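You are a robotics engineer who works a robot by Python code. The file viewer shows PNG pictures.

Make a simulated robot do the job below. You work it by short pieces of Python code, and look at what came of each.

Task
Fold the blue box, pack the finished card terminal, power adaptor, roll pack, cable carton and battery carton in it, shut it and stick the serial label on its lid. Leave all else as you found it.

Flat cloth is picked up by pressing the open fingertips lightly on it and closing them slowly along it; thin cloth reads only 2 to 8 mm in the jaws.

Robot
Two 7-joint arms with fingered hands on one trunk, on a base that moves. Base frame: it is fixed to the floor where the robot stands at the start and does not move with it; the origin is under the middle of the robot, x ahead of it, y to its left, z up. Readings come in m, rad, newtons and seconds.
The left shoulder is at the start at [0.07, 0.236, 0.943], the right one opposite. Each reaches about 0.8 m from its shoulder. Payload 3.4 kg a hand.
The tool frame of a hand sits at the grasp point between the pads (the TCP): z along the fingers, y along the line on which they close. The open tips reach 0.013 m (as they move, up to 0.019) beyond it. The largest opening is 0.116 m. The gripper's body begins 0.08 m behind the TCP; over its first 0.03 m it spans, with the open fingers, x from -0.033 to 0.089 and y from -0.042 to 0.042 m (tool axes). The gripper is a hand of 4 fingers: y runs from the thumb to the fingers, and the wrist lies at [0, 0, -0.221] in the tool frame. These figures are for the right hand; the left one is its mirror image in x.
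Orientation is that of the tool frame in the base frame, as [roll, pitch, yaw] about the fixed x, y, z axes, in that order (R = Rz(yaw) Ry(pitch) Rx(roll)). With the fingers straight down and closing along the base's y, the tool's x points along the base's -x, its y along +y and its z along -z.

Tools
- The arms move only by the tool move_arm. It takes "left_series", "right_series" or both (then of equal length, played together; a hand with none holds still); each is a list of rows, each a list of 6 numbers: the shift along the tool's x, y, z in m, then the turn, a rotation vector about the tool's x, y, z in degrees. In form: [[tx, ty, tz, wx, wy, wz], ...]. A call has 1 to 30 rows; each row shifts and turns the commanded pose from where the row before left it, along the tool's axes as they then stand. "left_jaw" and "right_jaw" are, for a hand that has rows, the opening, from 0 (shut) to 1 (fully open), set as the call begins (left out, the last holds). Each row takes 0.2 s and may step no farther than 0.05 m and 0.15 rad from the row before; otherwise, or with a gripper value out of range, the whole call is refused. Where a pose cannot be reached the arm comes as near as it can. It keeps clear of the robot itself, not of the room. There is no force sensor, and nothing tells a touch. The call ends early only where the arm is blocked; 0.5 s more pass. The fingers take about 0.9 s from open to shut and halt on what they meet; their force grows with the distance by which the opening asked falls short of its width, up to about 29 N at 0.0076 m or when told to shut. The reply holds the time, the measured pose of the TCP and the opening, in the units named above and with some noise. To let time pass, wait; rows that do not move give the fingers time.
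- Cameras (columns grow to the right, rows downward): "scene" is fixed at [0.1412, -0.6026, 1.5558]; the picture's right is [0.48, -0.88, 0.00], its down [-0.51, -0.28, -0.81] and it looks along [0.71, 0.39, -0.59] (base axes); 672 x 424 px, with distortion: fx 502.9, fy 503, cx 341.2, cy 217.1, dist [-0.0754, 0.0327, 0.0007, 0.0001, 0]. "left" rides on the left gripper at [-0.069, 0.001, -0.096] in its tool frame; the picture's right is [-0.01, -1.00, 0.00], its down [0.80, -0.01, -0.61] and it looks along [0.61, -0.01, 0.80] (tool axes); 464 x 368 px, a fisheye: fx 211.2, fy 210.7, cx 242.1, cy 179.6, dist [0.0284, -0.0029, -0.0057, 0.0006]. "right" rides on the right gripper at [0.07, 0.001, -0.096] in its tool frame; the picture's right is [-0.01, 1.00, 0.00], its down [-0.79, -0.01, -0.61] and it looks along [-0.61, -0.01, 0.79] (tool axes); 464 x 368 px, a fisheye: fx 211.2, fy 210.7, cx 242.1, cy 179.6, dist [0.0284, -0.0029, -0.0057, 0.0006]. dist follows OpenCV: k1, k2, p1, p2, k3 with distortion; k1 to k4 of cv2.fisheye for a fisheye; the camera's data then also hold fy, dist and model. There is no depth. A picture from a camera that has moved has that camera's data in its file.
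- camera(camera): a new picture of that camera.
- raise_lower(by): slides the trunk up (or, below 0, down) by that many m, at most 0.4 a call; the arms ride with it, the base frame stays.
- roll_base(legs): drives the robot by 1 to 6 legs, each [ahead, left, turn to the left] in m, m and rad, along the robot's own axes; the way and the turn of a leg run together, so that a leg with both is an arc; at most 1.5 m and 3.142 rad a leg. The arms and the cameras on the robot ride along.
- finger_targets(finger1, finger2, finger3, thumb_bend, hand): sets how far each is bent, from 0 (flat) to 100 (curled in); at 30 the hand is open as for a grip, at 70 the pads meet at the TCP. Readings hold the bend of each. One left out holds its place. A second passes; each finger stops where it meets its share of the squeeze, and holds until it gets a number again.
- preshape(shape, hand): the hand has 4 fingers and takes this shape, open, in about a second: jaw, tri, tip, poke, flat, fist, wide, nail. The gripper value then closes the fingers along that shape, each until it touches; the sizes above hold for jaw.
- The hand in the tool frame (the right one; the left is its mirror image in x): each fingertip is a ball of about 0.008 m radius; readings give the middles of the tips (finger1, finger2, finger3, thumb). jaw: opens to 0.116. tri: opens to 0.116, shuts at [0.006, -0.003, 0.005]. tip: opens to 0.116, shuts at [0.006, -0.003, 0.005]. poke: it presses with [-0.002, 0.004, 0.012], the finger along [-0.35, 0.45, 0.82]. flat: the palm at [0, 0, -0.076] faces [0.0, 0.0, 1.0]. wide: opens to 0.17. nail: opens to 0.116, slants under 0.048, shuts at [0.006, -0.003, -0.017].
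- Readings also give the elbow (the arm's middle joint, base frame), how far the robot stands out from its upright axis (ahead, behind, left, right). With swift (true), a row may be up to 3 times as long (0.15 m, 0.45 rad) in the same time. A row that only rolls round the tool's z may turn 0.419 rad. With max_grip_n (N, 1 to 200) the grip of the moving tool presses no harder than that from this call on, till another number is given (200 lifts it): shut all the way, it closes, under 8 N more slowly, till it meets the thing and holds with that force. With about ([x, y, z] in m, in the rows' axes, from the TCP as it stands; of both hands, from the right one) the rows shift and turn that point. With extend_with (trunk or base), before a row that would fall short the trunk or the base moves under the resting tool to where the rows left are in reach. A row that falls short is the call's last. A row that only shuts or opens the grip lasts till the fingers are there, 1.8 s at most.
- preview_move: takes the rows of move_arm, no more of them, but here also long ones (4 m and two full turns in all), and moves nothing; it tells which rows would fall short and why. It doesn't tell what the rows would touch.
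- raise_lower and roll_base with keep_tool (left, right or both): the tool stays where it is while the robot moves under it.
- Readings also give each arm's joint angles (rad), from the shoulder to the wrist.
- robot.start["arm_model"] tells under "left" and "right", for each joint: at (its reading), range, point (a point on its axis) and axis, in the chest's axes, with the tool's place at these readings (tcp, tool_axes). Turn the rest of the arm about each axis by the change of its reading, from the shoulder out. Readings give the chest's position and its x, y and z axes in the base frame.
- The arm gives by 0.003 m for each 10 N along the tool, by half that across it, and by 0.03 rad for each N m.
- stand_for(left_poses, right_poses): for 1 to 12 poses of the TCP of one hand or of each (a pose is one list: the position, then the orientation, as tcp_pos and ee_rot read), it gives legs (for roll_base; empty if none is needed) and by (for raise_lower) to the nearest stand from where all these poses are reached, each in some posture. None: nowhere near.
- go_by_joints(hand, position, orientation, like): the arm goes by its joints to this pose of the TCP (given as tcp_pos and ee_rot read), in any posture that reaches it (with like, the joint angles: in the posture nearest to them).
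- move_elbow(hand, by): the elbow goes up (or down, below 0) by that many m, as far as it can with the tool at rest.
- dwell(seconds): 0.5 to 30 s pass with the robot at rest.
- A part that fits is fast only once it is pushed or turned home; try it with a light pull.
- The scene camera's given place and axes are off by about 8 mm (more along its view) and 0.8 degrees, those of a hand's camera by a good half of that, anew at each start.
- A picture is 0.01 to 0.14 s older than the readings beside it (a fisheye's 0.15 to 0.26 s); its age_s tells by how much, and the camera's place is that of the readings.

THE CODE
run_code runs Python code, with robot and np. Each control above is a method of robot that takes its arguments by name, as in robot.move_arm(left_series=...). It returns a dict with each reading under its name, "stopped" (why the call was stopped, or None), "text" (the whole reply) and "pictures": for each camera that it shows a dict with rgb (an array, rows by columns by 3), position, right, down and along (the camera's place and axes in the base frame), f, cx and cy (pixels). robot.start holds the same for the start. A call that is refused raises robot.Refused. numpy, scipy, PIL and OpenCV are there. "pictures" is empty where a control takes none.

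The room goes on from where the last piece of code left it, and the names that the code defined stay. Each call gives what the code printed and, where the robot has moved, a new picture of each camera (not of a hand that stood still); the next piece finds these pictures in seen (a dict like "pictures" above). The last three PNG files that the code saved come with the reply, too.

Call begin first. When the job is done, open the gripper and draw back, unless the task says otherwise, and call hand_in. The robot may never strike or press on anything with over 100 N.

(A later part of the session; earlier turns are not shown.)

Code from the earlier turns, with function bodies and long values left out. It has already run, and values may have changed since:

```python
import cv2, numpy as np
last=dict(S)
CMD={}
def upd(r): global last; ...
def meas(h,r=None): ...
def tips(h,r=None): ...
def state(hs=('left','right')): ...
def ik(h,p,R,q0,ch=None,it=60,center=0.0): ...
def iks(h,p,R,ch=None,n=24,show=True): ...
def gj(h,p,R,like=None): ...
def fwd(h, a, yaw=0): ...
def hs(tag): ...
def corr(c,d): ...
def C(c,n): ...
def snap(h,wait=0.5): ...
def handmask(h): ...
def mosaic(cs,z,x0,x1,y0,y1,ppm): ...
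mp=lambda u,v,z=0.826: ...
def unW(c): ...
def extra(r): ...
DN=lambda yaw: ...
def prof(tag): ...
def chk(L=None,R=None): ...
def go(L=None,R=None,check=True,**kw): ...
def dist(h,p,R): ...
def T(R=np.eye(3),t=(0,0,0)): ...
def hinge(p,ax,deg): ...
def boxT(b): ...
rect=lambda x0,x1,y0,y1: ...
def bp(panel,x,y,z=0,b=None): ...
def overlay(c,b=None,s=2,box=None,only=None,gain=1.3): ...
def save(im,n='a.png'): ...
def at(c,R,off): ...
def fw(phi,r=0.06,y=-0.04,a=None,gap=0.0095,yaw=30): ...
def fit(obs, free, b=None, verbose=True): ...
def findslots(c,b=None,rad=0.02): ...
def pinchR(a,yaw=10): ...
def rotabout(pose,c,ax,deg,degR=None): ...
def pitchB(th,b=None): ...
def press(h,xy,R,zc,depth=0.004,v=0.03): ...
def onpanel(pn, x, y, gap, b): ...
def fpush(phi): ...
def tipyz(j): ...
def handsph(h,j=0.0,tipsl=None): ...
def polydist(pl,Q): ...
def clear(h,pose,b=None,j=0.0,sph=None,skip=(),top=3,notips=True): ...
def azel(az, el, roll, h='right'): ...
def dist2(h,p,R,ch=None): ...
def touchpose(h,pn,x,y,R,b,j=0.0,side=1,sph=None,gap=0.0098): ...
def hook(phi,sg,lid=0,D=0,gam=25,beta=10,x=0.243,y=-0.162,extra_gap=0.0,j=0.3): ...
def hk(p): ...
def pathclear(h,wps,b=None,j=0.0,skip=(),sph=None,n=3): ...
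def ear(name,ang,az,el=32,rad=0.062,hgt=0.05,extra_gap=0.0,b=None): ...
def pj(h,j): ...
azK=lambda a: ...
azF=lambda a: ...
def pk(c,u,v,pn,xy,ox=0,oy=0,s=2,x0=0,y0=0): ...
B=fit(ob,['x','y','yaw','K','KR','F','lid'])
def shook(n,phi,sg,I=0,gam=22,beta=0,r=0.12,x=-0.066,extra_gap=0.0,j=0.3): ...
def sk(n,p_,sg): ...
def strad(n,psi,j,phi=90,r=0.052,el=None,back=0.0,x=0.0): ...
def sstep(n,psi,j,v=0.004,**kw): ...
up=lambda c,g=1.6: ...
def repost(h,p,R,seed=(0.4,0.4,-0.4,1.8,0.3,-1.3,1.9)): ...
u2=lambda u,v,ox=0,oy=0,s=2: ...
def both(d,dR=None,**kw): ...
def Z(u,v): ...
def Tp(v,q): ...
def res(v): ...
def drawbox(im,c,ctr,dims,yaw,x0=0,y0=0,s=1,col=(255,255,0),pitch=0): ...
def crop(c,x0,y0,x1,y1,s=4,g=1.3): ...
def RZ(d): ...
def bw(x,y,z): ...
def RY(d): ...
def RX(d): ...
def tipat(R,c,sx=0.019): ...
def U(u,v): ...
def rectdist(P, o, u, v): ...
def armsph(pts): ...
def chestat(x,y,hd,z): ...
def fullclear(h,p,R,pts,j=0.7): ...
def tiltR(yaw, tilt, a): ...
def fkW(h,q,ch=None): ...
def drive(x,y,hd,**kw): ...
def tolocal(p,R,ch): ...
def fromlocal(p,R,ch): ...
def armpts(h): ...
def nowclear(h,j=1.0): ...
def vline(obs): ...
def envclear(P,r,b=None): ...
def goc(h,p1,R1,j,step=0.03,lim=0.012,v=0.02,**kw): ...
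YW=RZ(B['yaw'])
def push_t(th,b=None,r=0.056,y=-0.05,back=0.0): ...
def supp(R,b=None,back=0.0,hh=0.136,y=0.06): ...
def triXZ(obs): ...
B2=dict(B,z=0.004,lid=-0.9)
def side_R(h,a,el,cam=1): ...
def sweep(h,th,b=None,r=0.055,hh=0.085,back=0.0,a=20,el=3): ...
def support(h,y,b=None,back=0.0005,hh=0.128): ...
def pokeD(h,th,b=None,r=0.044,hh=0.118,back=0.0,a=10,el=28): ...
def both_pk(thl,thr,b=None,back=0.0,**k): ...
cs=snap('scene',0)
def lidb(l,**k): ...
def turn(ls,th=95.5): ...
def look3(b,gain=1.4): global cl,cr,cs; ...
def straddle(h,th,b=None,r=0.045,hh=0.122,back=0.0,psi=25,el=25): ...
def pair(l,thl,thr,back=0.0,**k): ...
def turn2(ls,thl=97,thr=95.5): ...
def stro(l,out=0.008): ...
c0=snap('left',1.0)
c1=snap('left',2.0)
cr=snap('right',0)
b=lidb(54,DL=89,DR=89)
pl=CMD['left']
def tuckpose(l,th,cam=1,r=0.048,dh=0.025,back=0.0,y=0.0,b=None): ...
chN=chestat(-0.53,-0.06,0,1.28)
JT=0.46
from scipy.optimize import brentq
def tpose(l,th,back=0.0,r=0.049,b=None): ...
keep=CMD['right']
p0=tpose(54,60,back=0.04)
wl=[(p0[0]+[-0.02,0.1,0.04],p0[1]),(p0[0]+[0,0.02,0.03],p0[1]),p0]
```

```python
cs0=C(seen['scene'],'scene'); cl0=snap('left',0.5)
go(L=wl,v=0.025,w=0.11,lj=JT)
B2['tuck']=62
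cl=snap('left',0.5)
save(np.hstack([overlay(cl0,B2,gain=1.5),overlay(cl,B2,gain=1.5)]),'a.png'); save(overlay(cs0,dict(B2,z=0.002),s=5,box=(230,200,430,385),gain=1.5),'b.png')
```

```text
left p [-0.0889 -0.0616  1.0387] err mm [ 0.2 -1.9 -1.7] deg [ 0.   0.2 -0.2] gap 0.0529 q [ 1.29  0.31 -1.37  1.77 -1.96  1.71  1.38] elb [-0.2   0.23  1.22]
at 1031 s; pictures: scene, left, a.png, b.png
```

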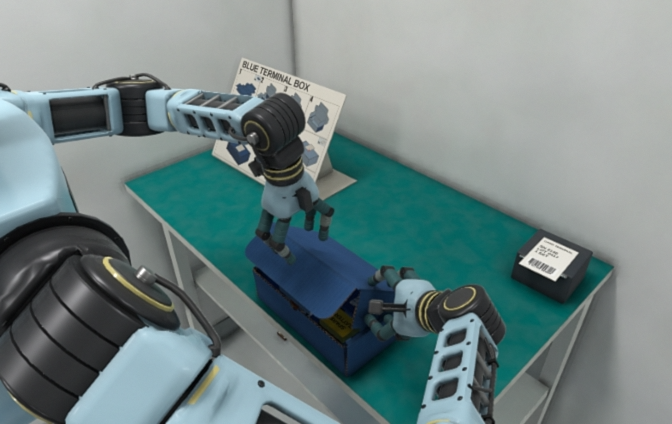

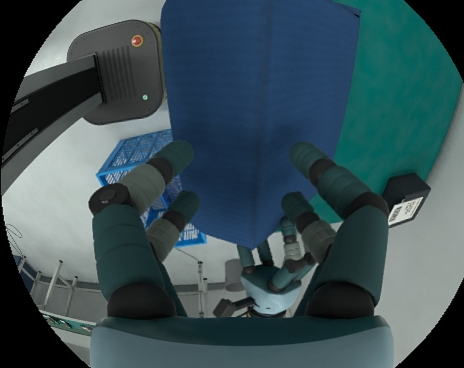

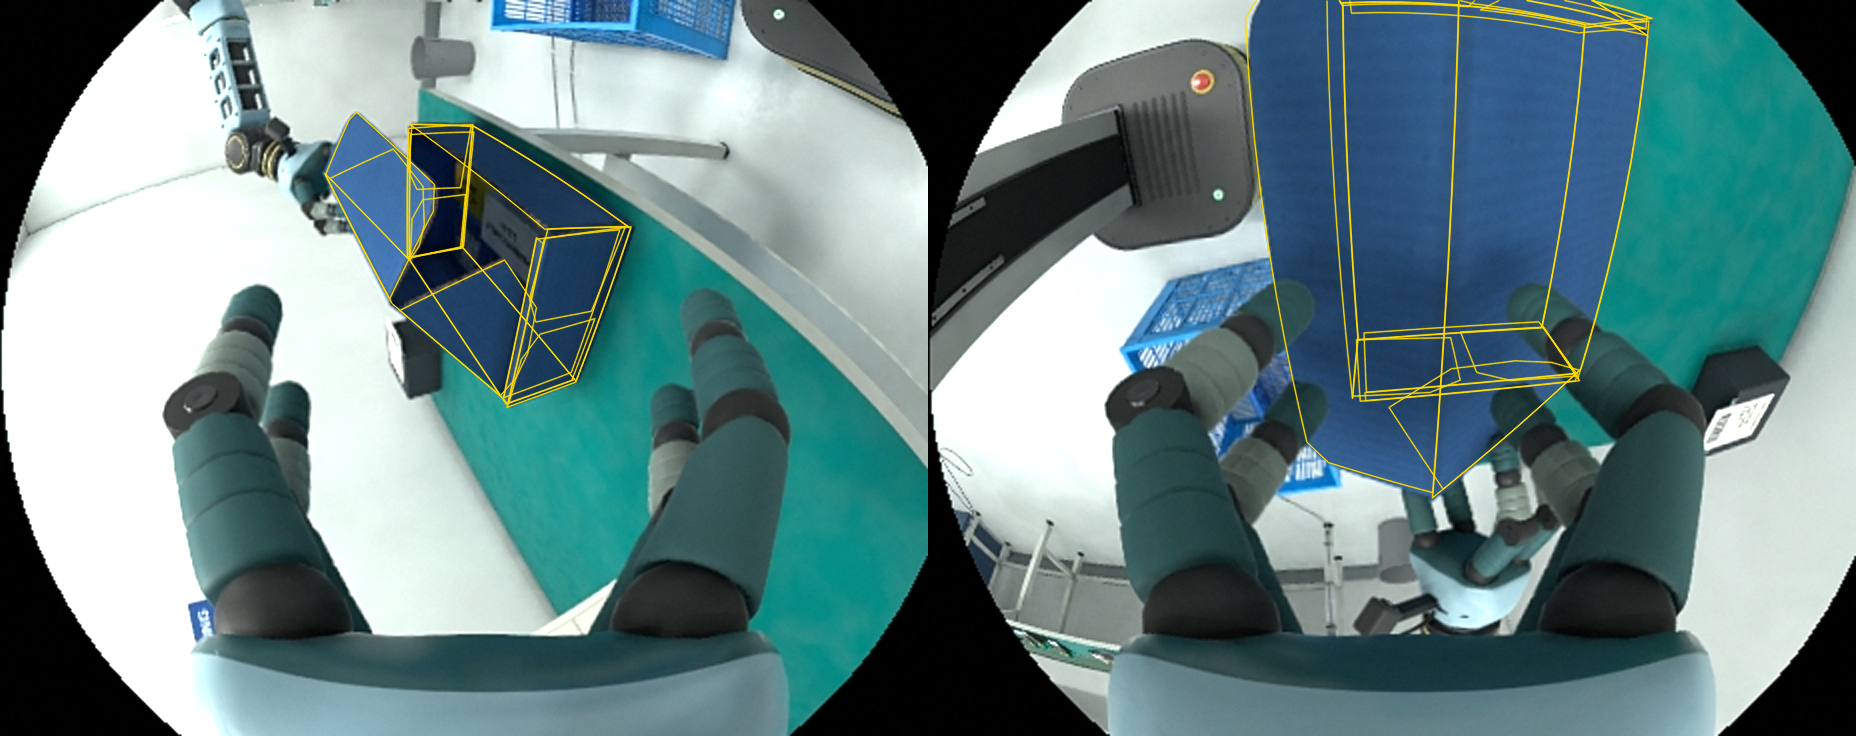

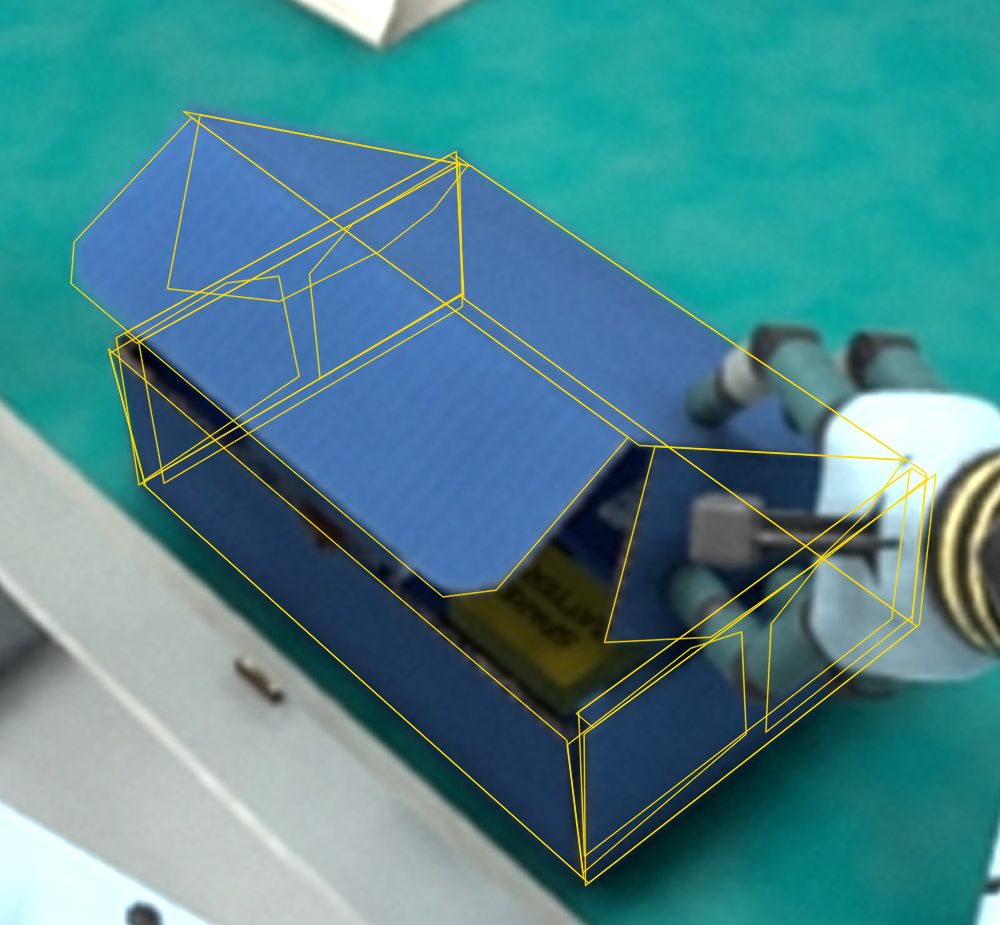

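```python
go(L=[tpose(54,62,back=0.01),tpose(54.5,63),tpose(56,66)],v=0.006)
pr=CMD['right']
Rv=side_R('right',0,5,1)
go(R=[(pr[0]+[0,-0.02,0.004],pr[1]),(pr[0]+[0,-0.06,0.02],pr[1])],v=0.01)
Rv=azel(90,-0,0,'right'); Rv=azel(88,8,0,'right')
wr=[((-0.10,-0.25,0.885),Rv)]
print(chk(R=wr),pathclear('right',wr,B2,j=1.0))
```

```text
left p [-0.0845 -0.0617  0.9916] err mm [ 1.2 -2.  -1.1] deg [ 0.4  0.2 -0.1] gap 0.0529 q [ 1.23  0.33 -1.47  1.81 -2.13  1.61  1.43] elb [-0.2   0.24  1.2 ]
right p [-0.0271 -0.2534  0.9735] err mm [ 1.2 -0.6 -0.2] deg [-0.1  0.1 -0.2] gap 0.0453 q [ 0.54  0.99 -0.76  1.53  2.05 -1.04 -0.94] elb [-0.35 -0.51  1.15]
[] [(18.7, 'table', 'block', 0.93), (39.5, 'DR', 'tip', 0.33), (39.5, 'lid', 'tip', 0.33)]
at 1036 s; pictures: scene, right, left
```

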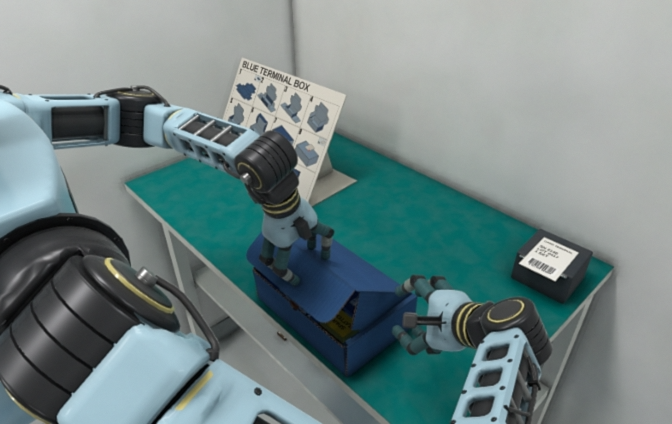

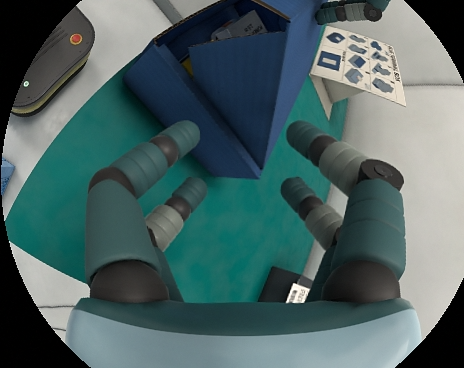

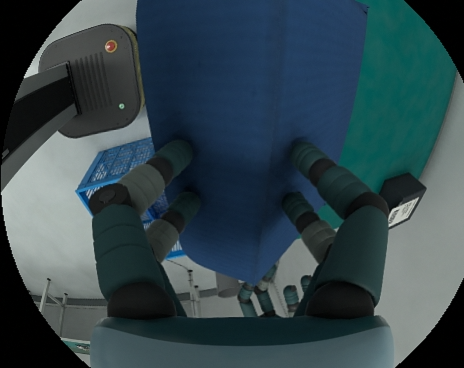

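```python
go(R=[((-0.07,-0.27,0.95),azel(88,15,0,'right')),((-0.108,-0.235,0.895),azel(89.4,5,0,'right'))],v=0.025,rj=1.0)
wl=[tpose(56,t) for t in (74,82,90,96,101)]
print(chk(L=wl))
go(L=wl,v=0.006,w=0.06)
def look4(b,gain=1.5):
    global cl,cr,cs
    cr=snap('right',0.5); cl=snap('left',0); cs=snap('scene',0)
    save(np.hstack([crop(cr,162,0,322,160,s=5,g=gain),overlay(cr,b,s=5,box=(162,0,322,160),gain=gain)]),'a.png'); save(overlay(cs,dict(b,z=0.002),s=5,box=(230,200,430,385),gain=gain),'b.png')
look4(dict(B2,lid=56,tuck=100))
print(np.array(last['left_fingertips']))
```

```text
right p [-0.1072 -0.2338  0.8934] err mm [ 0.8  1.2 -1.6] deg [ 0.3 -0.1 -0. ] gap 0.1142 q [ 0.35  0.74 -0.79  1.05  2.52 -1.4  -0.55] elb [-0.36 -0.47  1.09]
[]
left p [-0.0707 -0.0618  0.977 ] err mm [-0.3 -1.8  0.8] deg [ 0.2  0.4 -0. ] gap 0.0535 q [ 1.21  0.35 -1.57  1.89 -2.39  1.54  1.54] elb [-0.2   0.24  1.19]
[[-0.0191  0.0352  0.0057]
 [ 0.0192  0.0347  0.0049]
 [ 0.0192 -0.0353  0.0052]
 [-0.0189 -0.0343  0.0043]]
at 1041 s; pictures: scene, right, left, a.png, b.png
```

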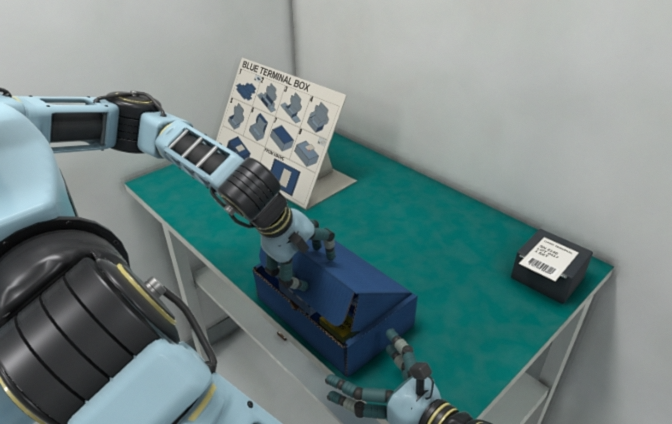

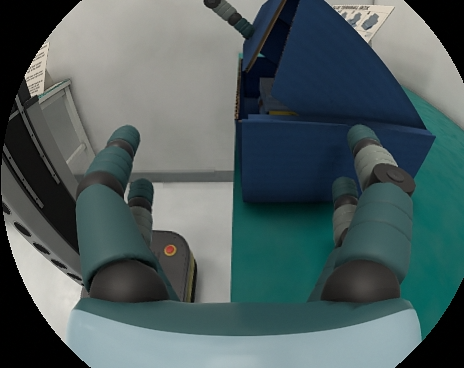

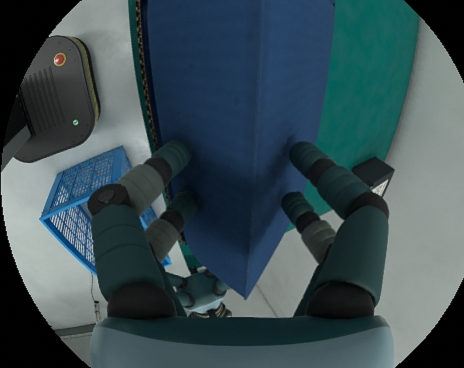

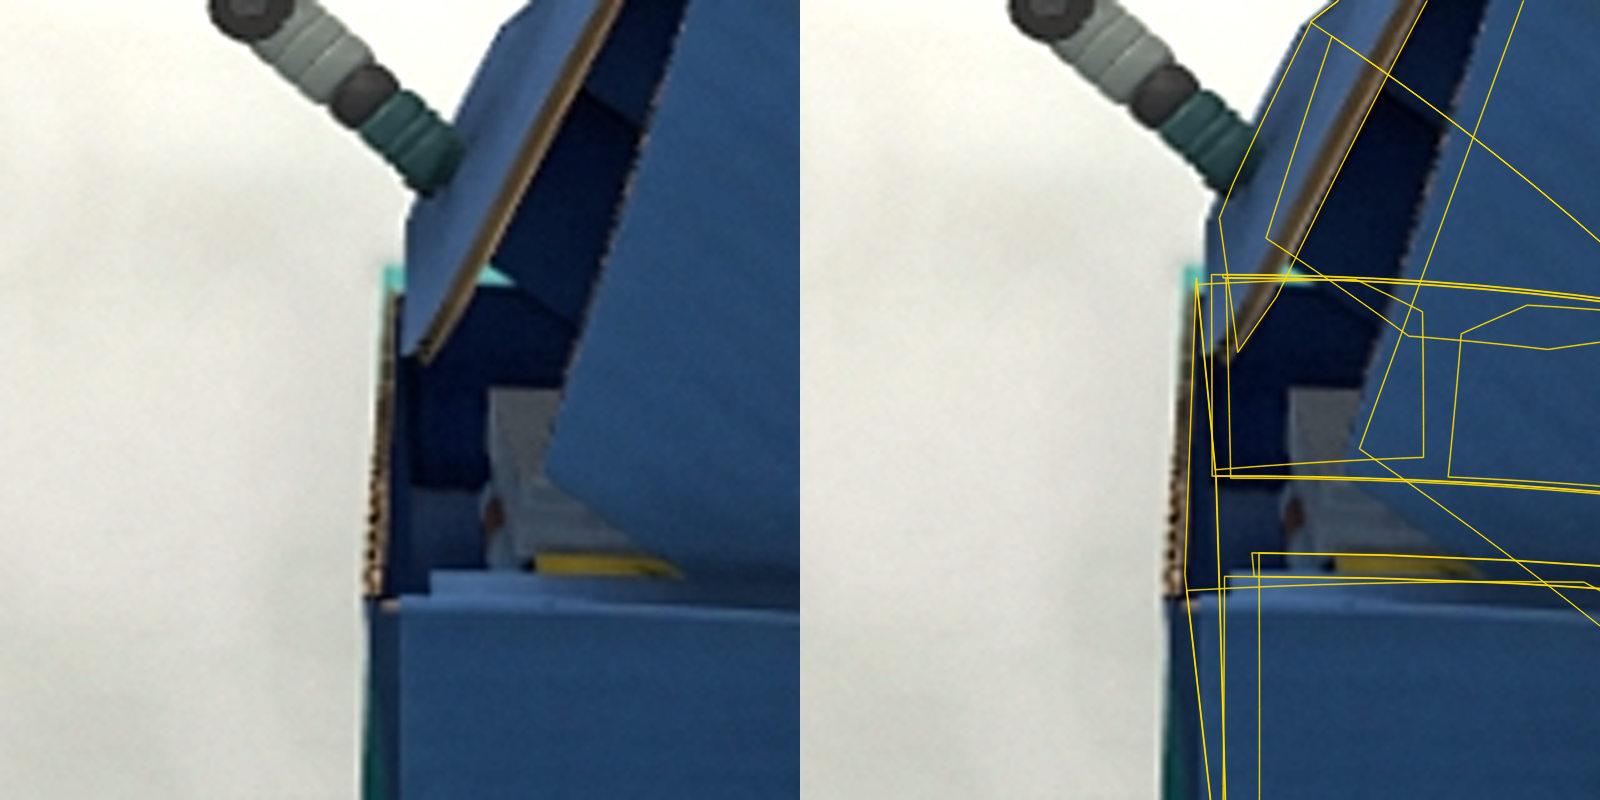

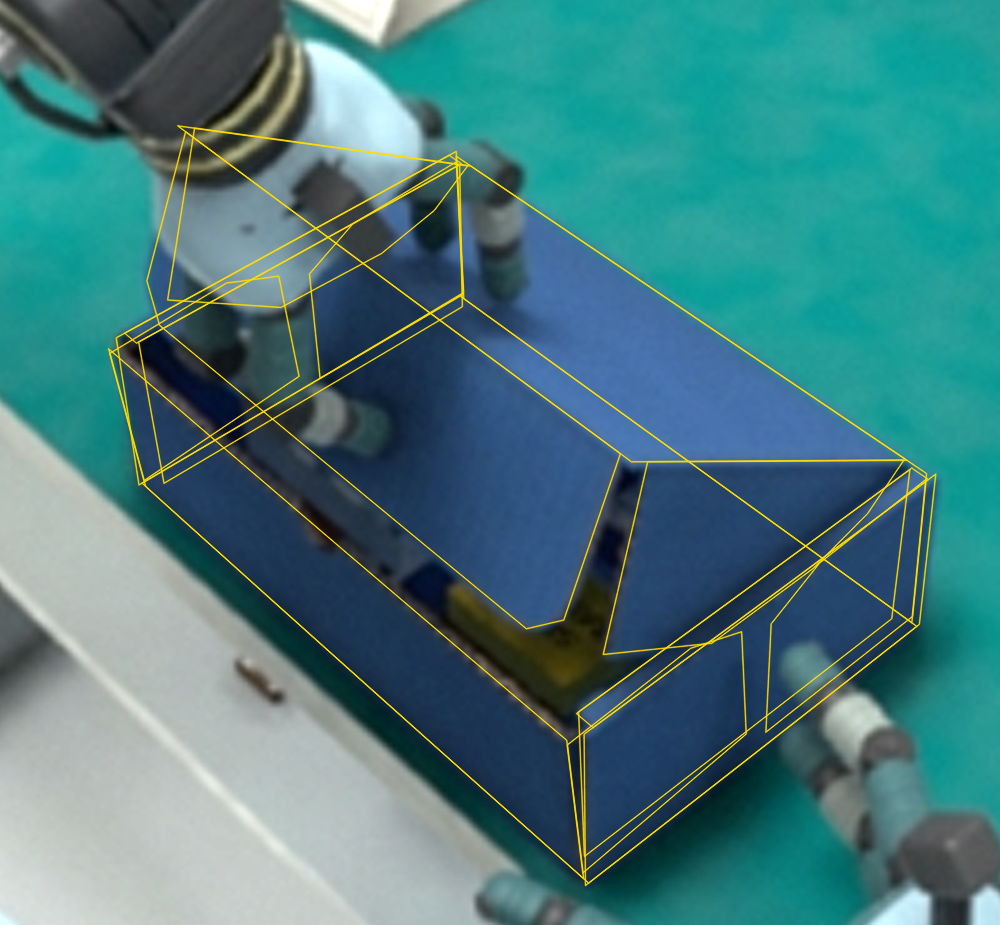

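```python
go(L=[tpose(56.5,103),tpose(60,103),tpose(63,103)],v=0.005,w=0.05)
look4(dict(B2,lid=63,tuck=102))
```

```text
left p [-0.0761 -0.0612  0.9587] err mm [ 0.2 -1.3  0.7] deg [-0.1  0.2 -0.2] gap 0.0525 q [ 1.19  0.35 -1.68  1.94 -2.58  1.52  1.66] elb [-0.21  0.24  1.18]
at 1043 s; pictures: scene, left, a.png, b.png
```

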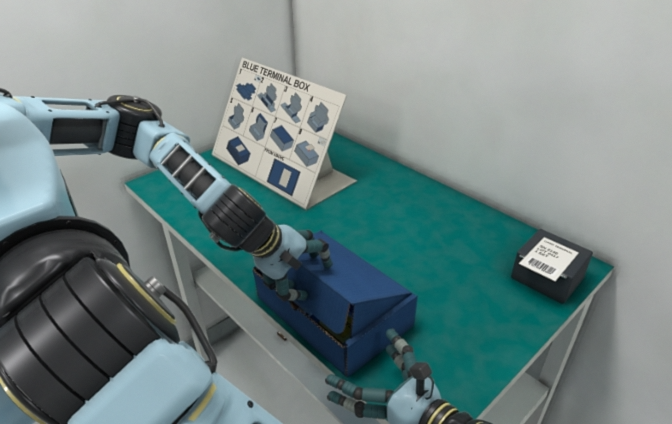

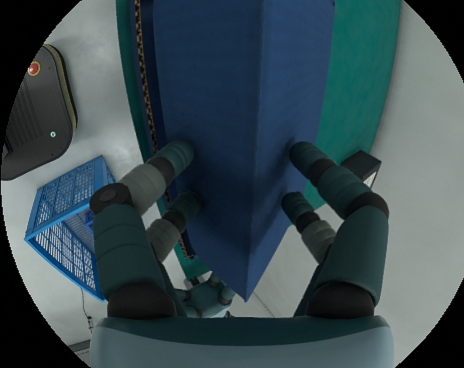

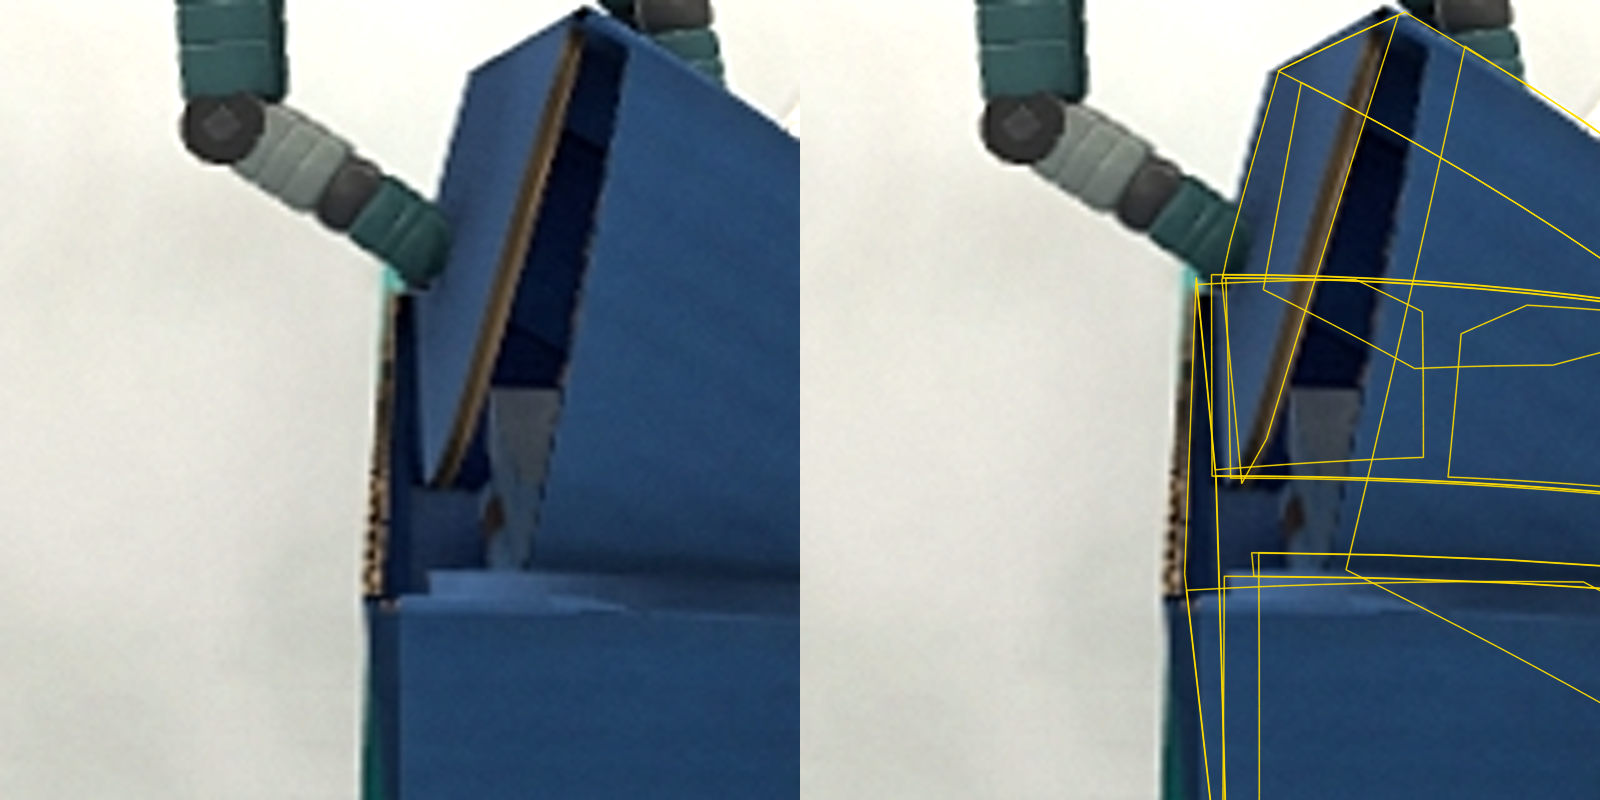

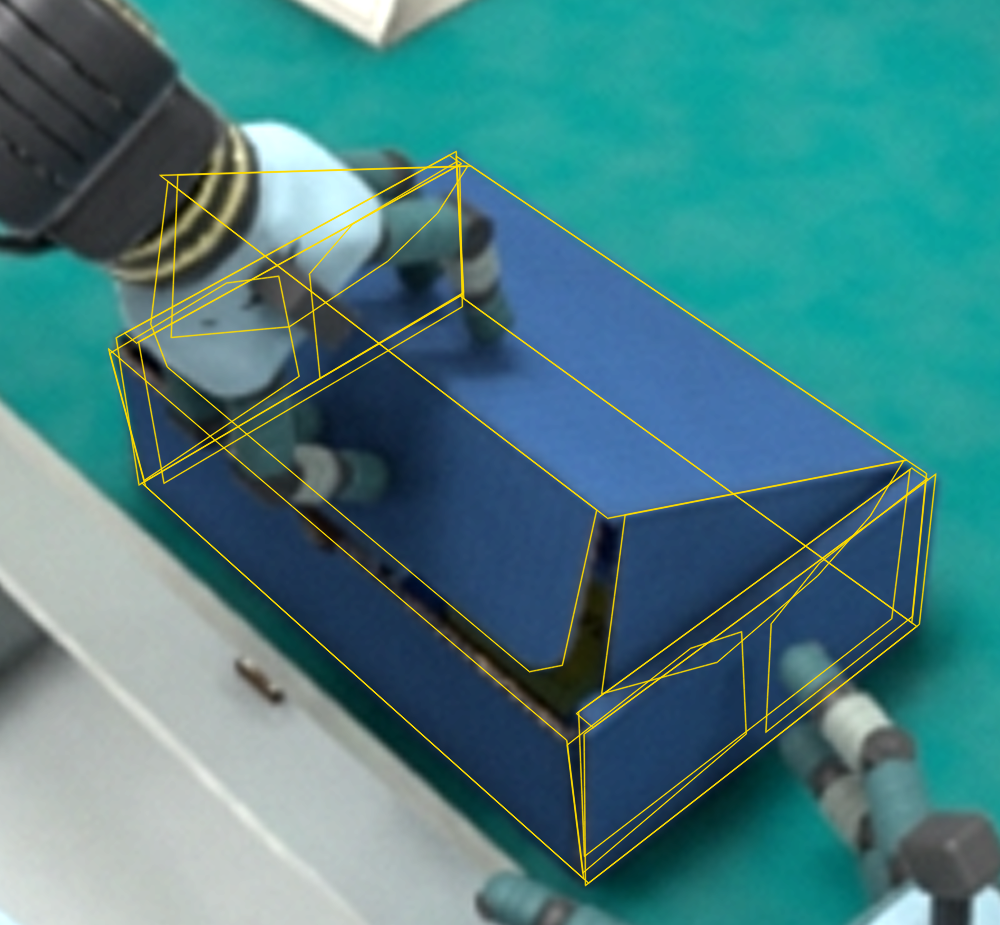

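```python
def rearon(l,R,dh=0.033,b=None,press=0.0):
    b=dict(b or B2,lid=l); yv=tipyz(JT)[0]*np.sign(R[0,1])
    return at(onpanel('lid',0.3325-dh,0,0.0094-press,b),R,(0,yv,0.0045))
p67=tpose(67,101.5); p71=rearon(71,p67[1],0.034)
print(p67[0],p71[0],clear('left',p71,dict(B2,lid=71,tuck=96),j=JT,top=4),chk(L=[p67,p71]))
go(L=[p67,p71],v=0.005,w=0.05)
look4(dict(B2,lid=71,tuck=97))
```

```text
[-0.0808 -0.0598  0.9483] [-0.0851 -0.0598  0.9399] [(-0.6, 'tuck', 'tip'), (0.0, 'lid', 'tip'), (0.9, 'F', 'tip'), (41.5, 'cable', 'tip')] []
left p [-0.085  -0.062   0.9393] err mm [ 0.1 -2.2 -0.6] deg [ 0.2  0.1 -0. ] gap 0.0547 q [ 1.15  0.34 -1.75  1.95 -2.72  1.53  1.73] elb [-0.22  0.24  1.17]
at 1045 s; pictures: scene, left, a.png, b.png
```

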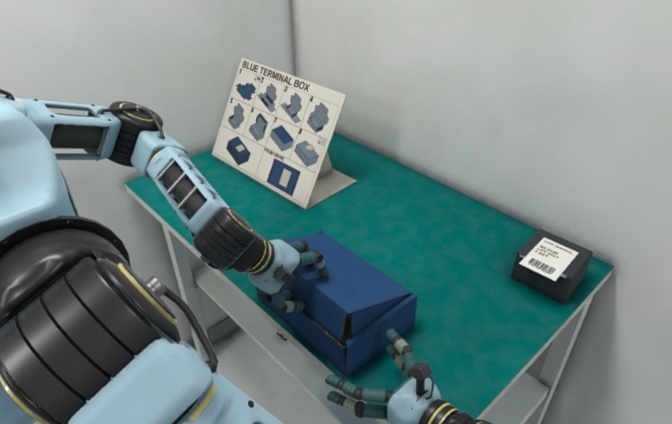

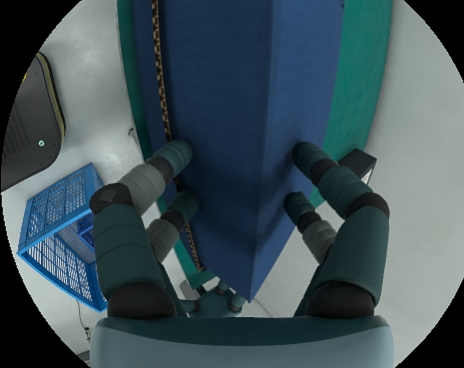

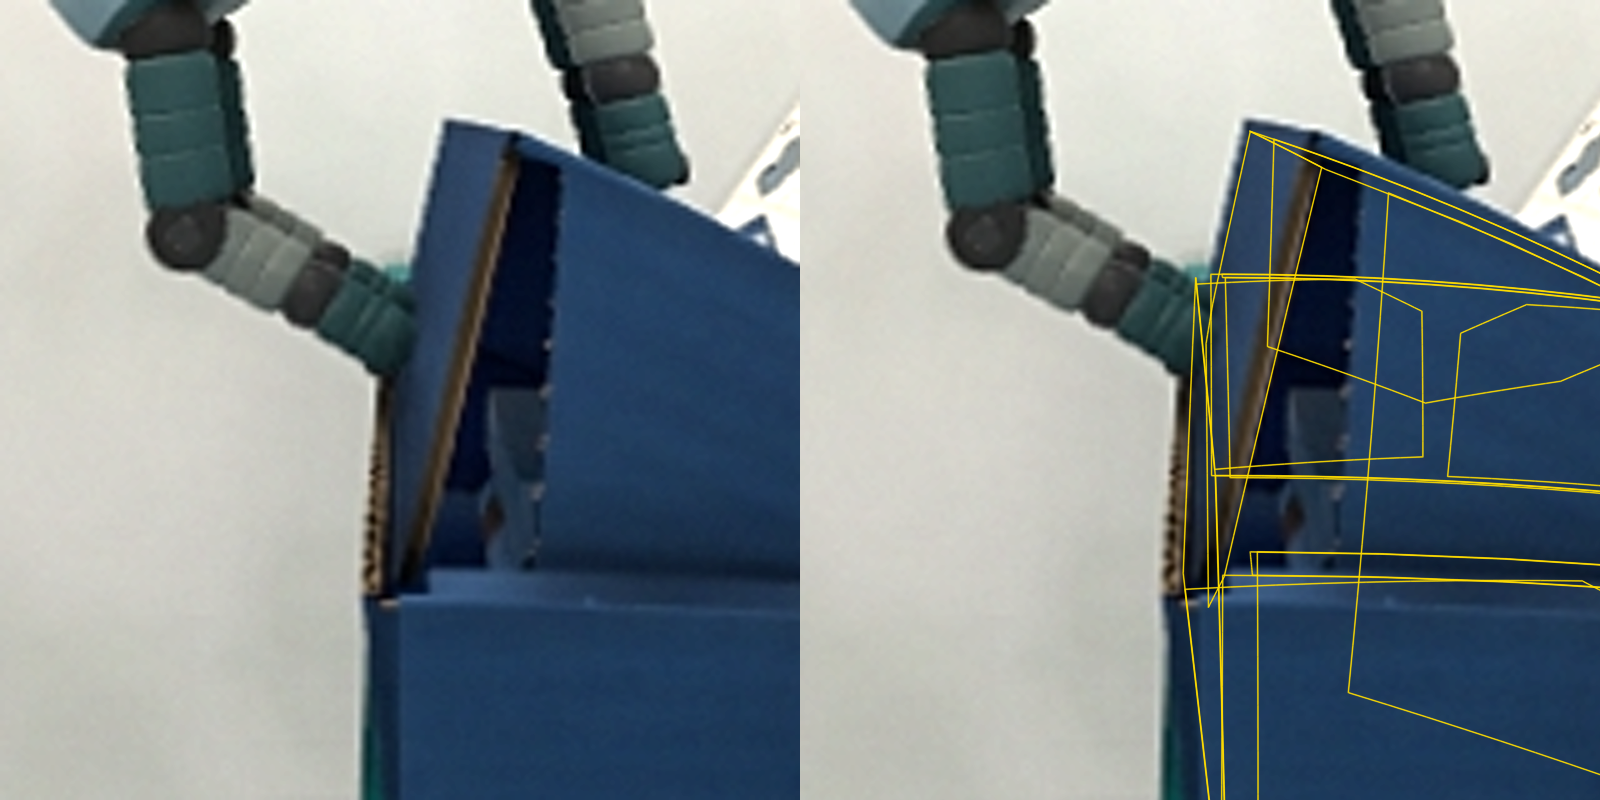

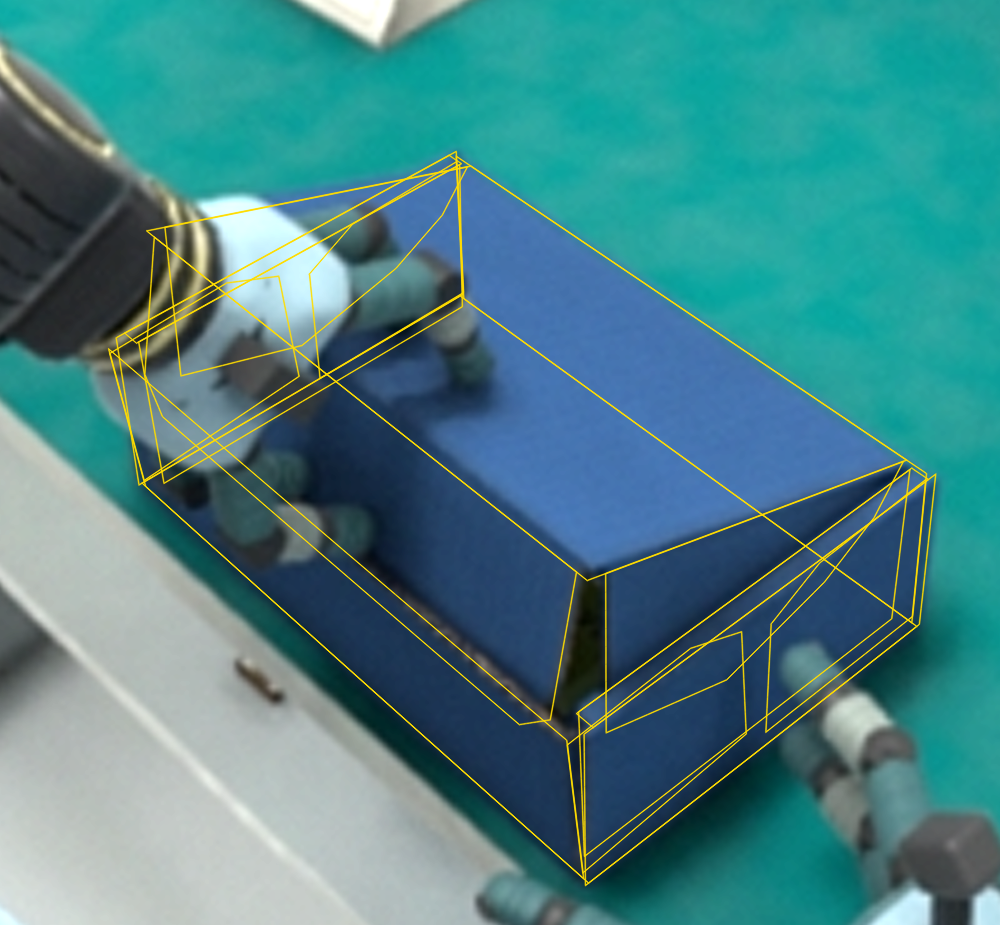

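```python
print(B2)
print(state())
print(CMD)
look4(B2)
```

```text
{'x': -0.0165, 'y': -0.0605, 'yaw': -0.6, 'z': 0.004, 'pitch': 0, 'roll': 0, 'F': 85, 'K': 90.5, 'FL': 90, 'FR': 90, 'KL': 90, 'KR': 90, 'SL': 90, 'SR': 90, 'IL': 180, 'IR': 180, 'lid': 54, 'tuck': 62, 'DL': 89, 'DR': 89}
left p [-0.0849 -0.0619  0.9393] err mm [ 0.1 -2.1 -0.6] deg [ 0.2  0.2 -0.1] gap 0.0544 q [ 1.15  0.34 -1.75  1.95 -2.72  1.53  1.73] elb [-0.22  0.24  1.17]
right p [-0.1072 -0.2342  0.8929] err mm [ 0.8  0.8 -2.1] deg [-0.1 -0.1  0.1] gap 0.1142 q [ 0.35  0.74 -0.79  1.04  2.52 -1.4  -0.55] elb [-0.36 -0.46  1.09]
None
{'left': (array([-0.0851, -0.0598,  0.9399]), array([[-0.0105, -0.7905,  0.6124],
       [-0.9999,  0.0083, -0.0064],
       [ 0.    , -0.6124, -0.7905]])), 'right': (array([-0.108, -0.235,  0.895]), array([[ 0.0009,  0.9999,  0.0104],
       [ 0.0872, -0.0105,  0.9961],
       [ 0.9962, -0.    , -0.0872]]))}
at 1046 s; pictures: scene, a.png, b.png
```

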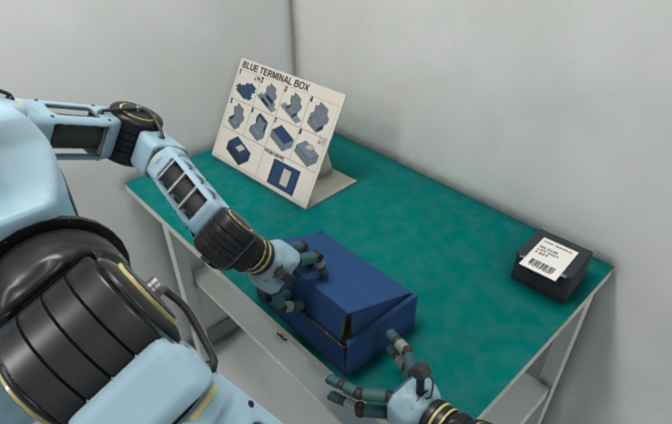

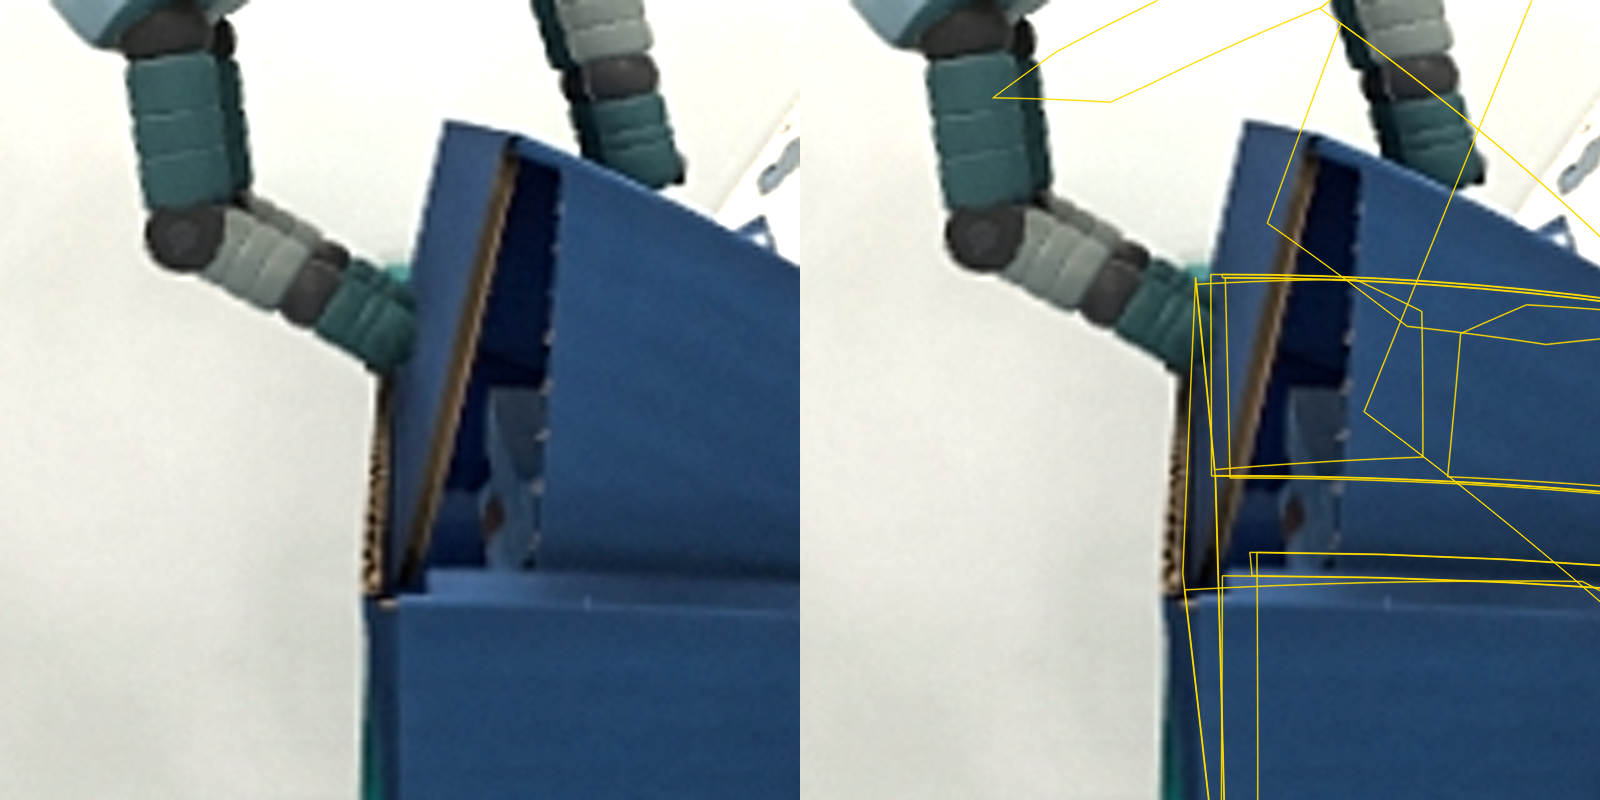

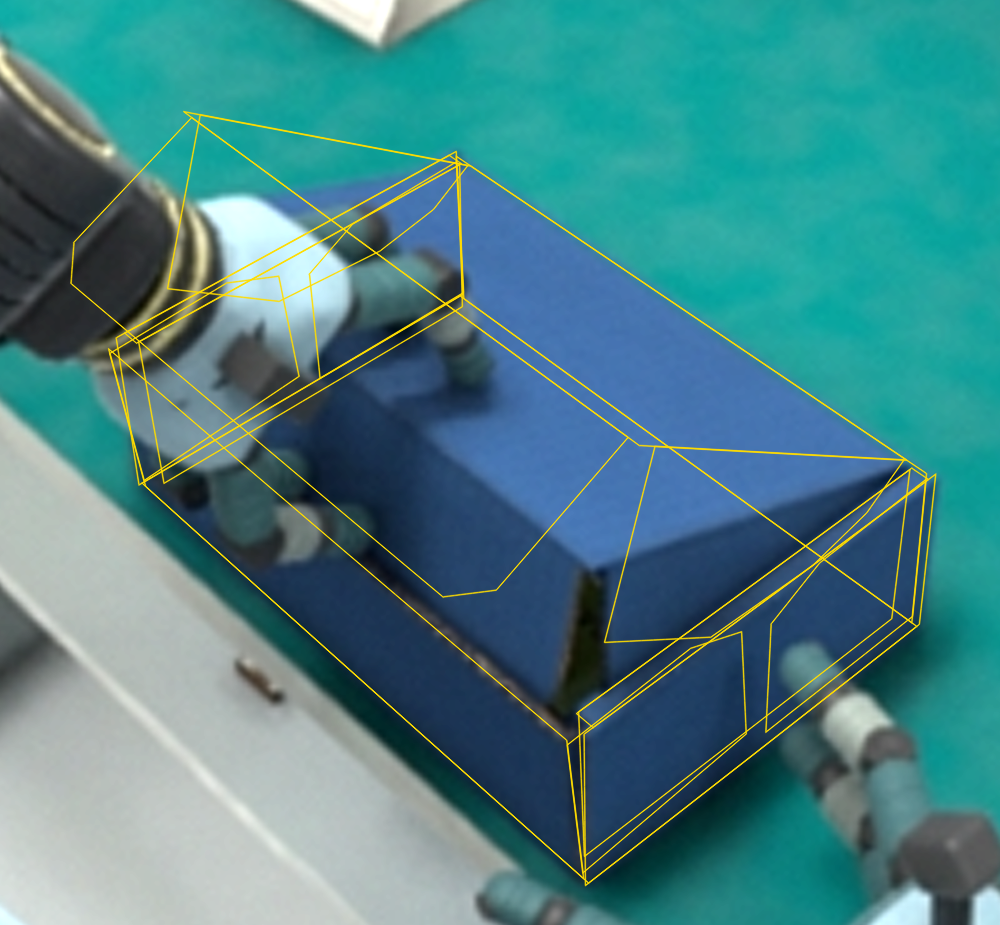

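```python
R0=CMD['left'][1]
print(tips('left'))
def tiltR(t): # z axis tilted t deg from down toward +x(box)
    return RZ(B2['yaw'])@RY(37.76-t)@RZ(-B2['yaw'])@R0
print(tiltR(20)[:,2], tiltR(37.76)[:,2])
print('rearon now',rearon(70,R0,dh=0.034)[0], rearon(71,R0,dh=0.034)[0], CMD['left'][0])
q=np.array(last['left_joint angles'])
plan=[(72,28),(75,20),(79,15),(84,15),(88,15),(90,15)]
for l,t in plan:
    p,R=rearon(l,tiltR(t),dh=0.034)
    q,e,m,pts=ik('left',p,R,q)
    yv=tipyz(JT)[0]
    ft=p+R@np.array([0,yv,0.0045]); rt=p+R@np.array([0,-yv,0.0045])
    print(l,t,p.round(4),'front',ft.round(4),'rear',rt.round(4),np.round(q,2),round(e,4),round(m,2))
print(chk([rearon(l,tiltR(t),dh=0.034) for l,t in plan],None))
```

```text
[[-0.1096 -0.0431  0.9152]
 [-0.1105 -0.0809  0.9144]
 [-0.0551 -0.0813  0.957 ]
 [-0.0539 -0.0436  0.957 ]]
[ 0.3421 -0.0036 -0.9397] [ 0.6124 -0.0064 -0.7905]
rearon now [-0.0841 -0.0598  0.9421] [-0.0851 -0.0598  0.9399] [-0.0851 -0.0598  0.9399]
72 28 [-0.0884 -0.0597  0.943 ] front [-0.1165 -0.0595  0.923 ] rear [-0.0562 -0.0601  0.9551] [ 1.16  0.35 -1.66  1.91 -2.5   1.5   1.62] 0.0001 0.36
75 20 [-0.0922 -0.0597  0.9411] front [-0.1227 -0.0594  0.9252] rear [-0.0586 -0.0601  0.9485] [ 1.17  0.34 -1.61  1.84 -2.33  1.49  1.53] 0.0 0.52
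79 15 [-0.0954 -0.0597  0.9351] front [-0.1272 -0.0593  0.9219] rear [-0.0612 -0.06    0.9396] [ 1.16  0.33 -1.58  1.79 -2.24  1.49  1.47] 0.0 0.52
84 15 [-0.0978 -0.0596  0.9237] front [-0.1296 -0.0593  0.9105] rear [-0.0637 -0.06    0.9281] [ 1.14  0.33 -1.6   1.78 -2.26  1.47  1.48] 0.0 0.54
88 15 [-0.099  -0.0596  0.9144] front [-0.1308 -0.0593  0.9012] rear [-0.0649 -0.06    0.9189] [ 1.13  0.33 -1.61  1.76 -2.28  1.45  1.48] 0.0 0.56
90 15 [-0.0994 -0.0596  0.9097] front [-0.1312 -0.0593  0.8966] rear [-0.0653 -0.06    0.9142] [ 1.12  0.33 -1.62  1.76 -2.29  1.44  1.48] 0.0 0.57
Traceback (most recent call last):
  File "code195", line 15, in <module>
    print(chk([rearon(l,tiltR(t),dh=0.034) for l,t in plan],None))
          ~~~^^^^^^^^^^^^^^^^^^^^^^^^^^^^^^^^^^^^^^^^^^^^^^^^^^^^
  File "code24", line 3, in chk
    P=plan(L,R,0.04,0.13); n=len(next(iter(P.values())))
TypeError: 'list' object is not callable
at 1046 s; pictures: none, as the robot has not moved
```

```python
import linecache,re
steps_=plan
src=''.join(linecache.cache['code5'][2]); exec(re.search(r'^def plan\(.*?(?=^\S)',src,re.M|re.S).group(0))
W_=[rearon(l,tiltR(t),dh=0.034) for l,t in steps_]
print(chk(W_,None))
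go(L=W_[:2],v=0.006,w=0.04)
look4(dict(B2,lid=74.5,tuck=97))
```

```text
[]
left p [-0.0916 -0.06    0.9419] err mm [ 0.6 -0.3  0.8] deg [ 0.   0.  -0.2] gap 0.053 q [ 1.16  0.34 -1.6   1.85 -2.34  1.5   1.53] elb [-0.21  0.24  1.18]
at 1049 s; pictures: scene, left, a.png, b.png
```

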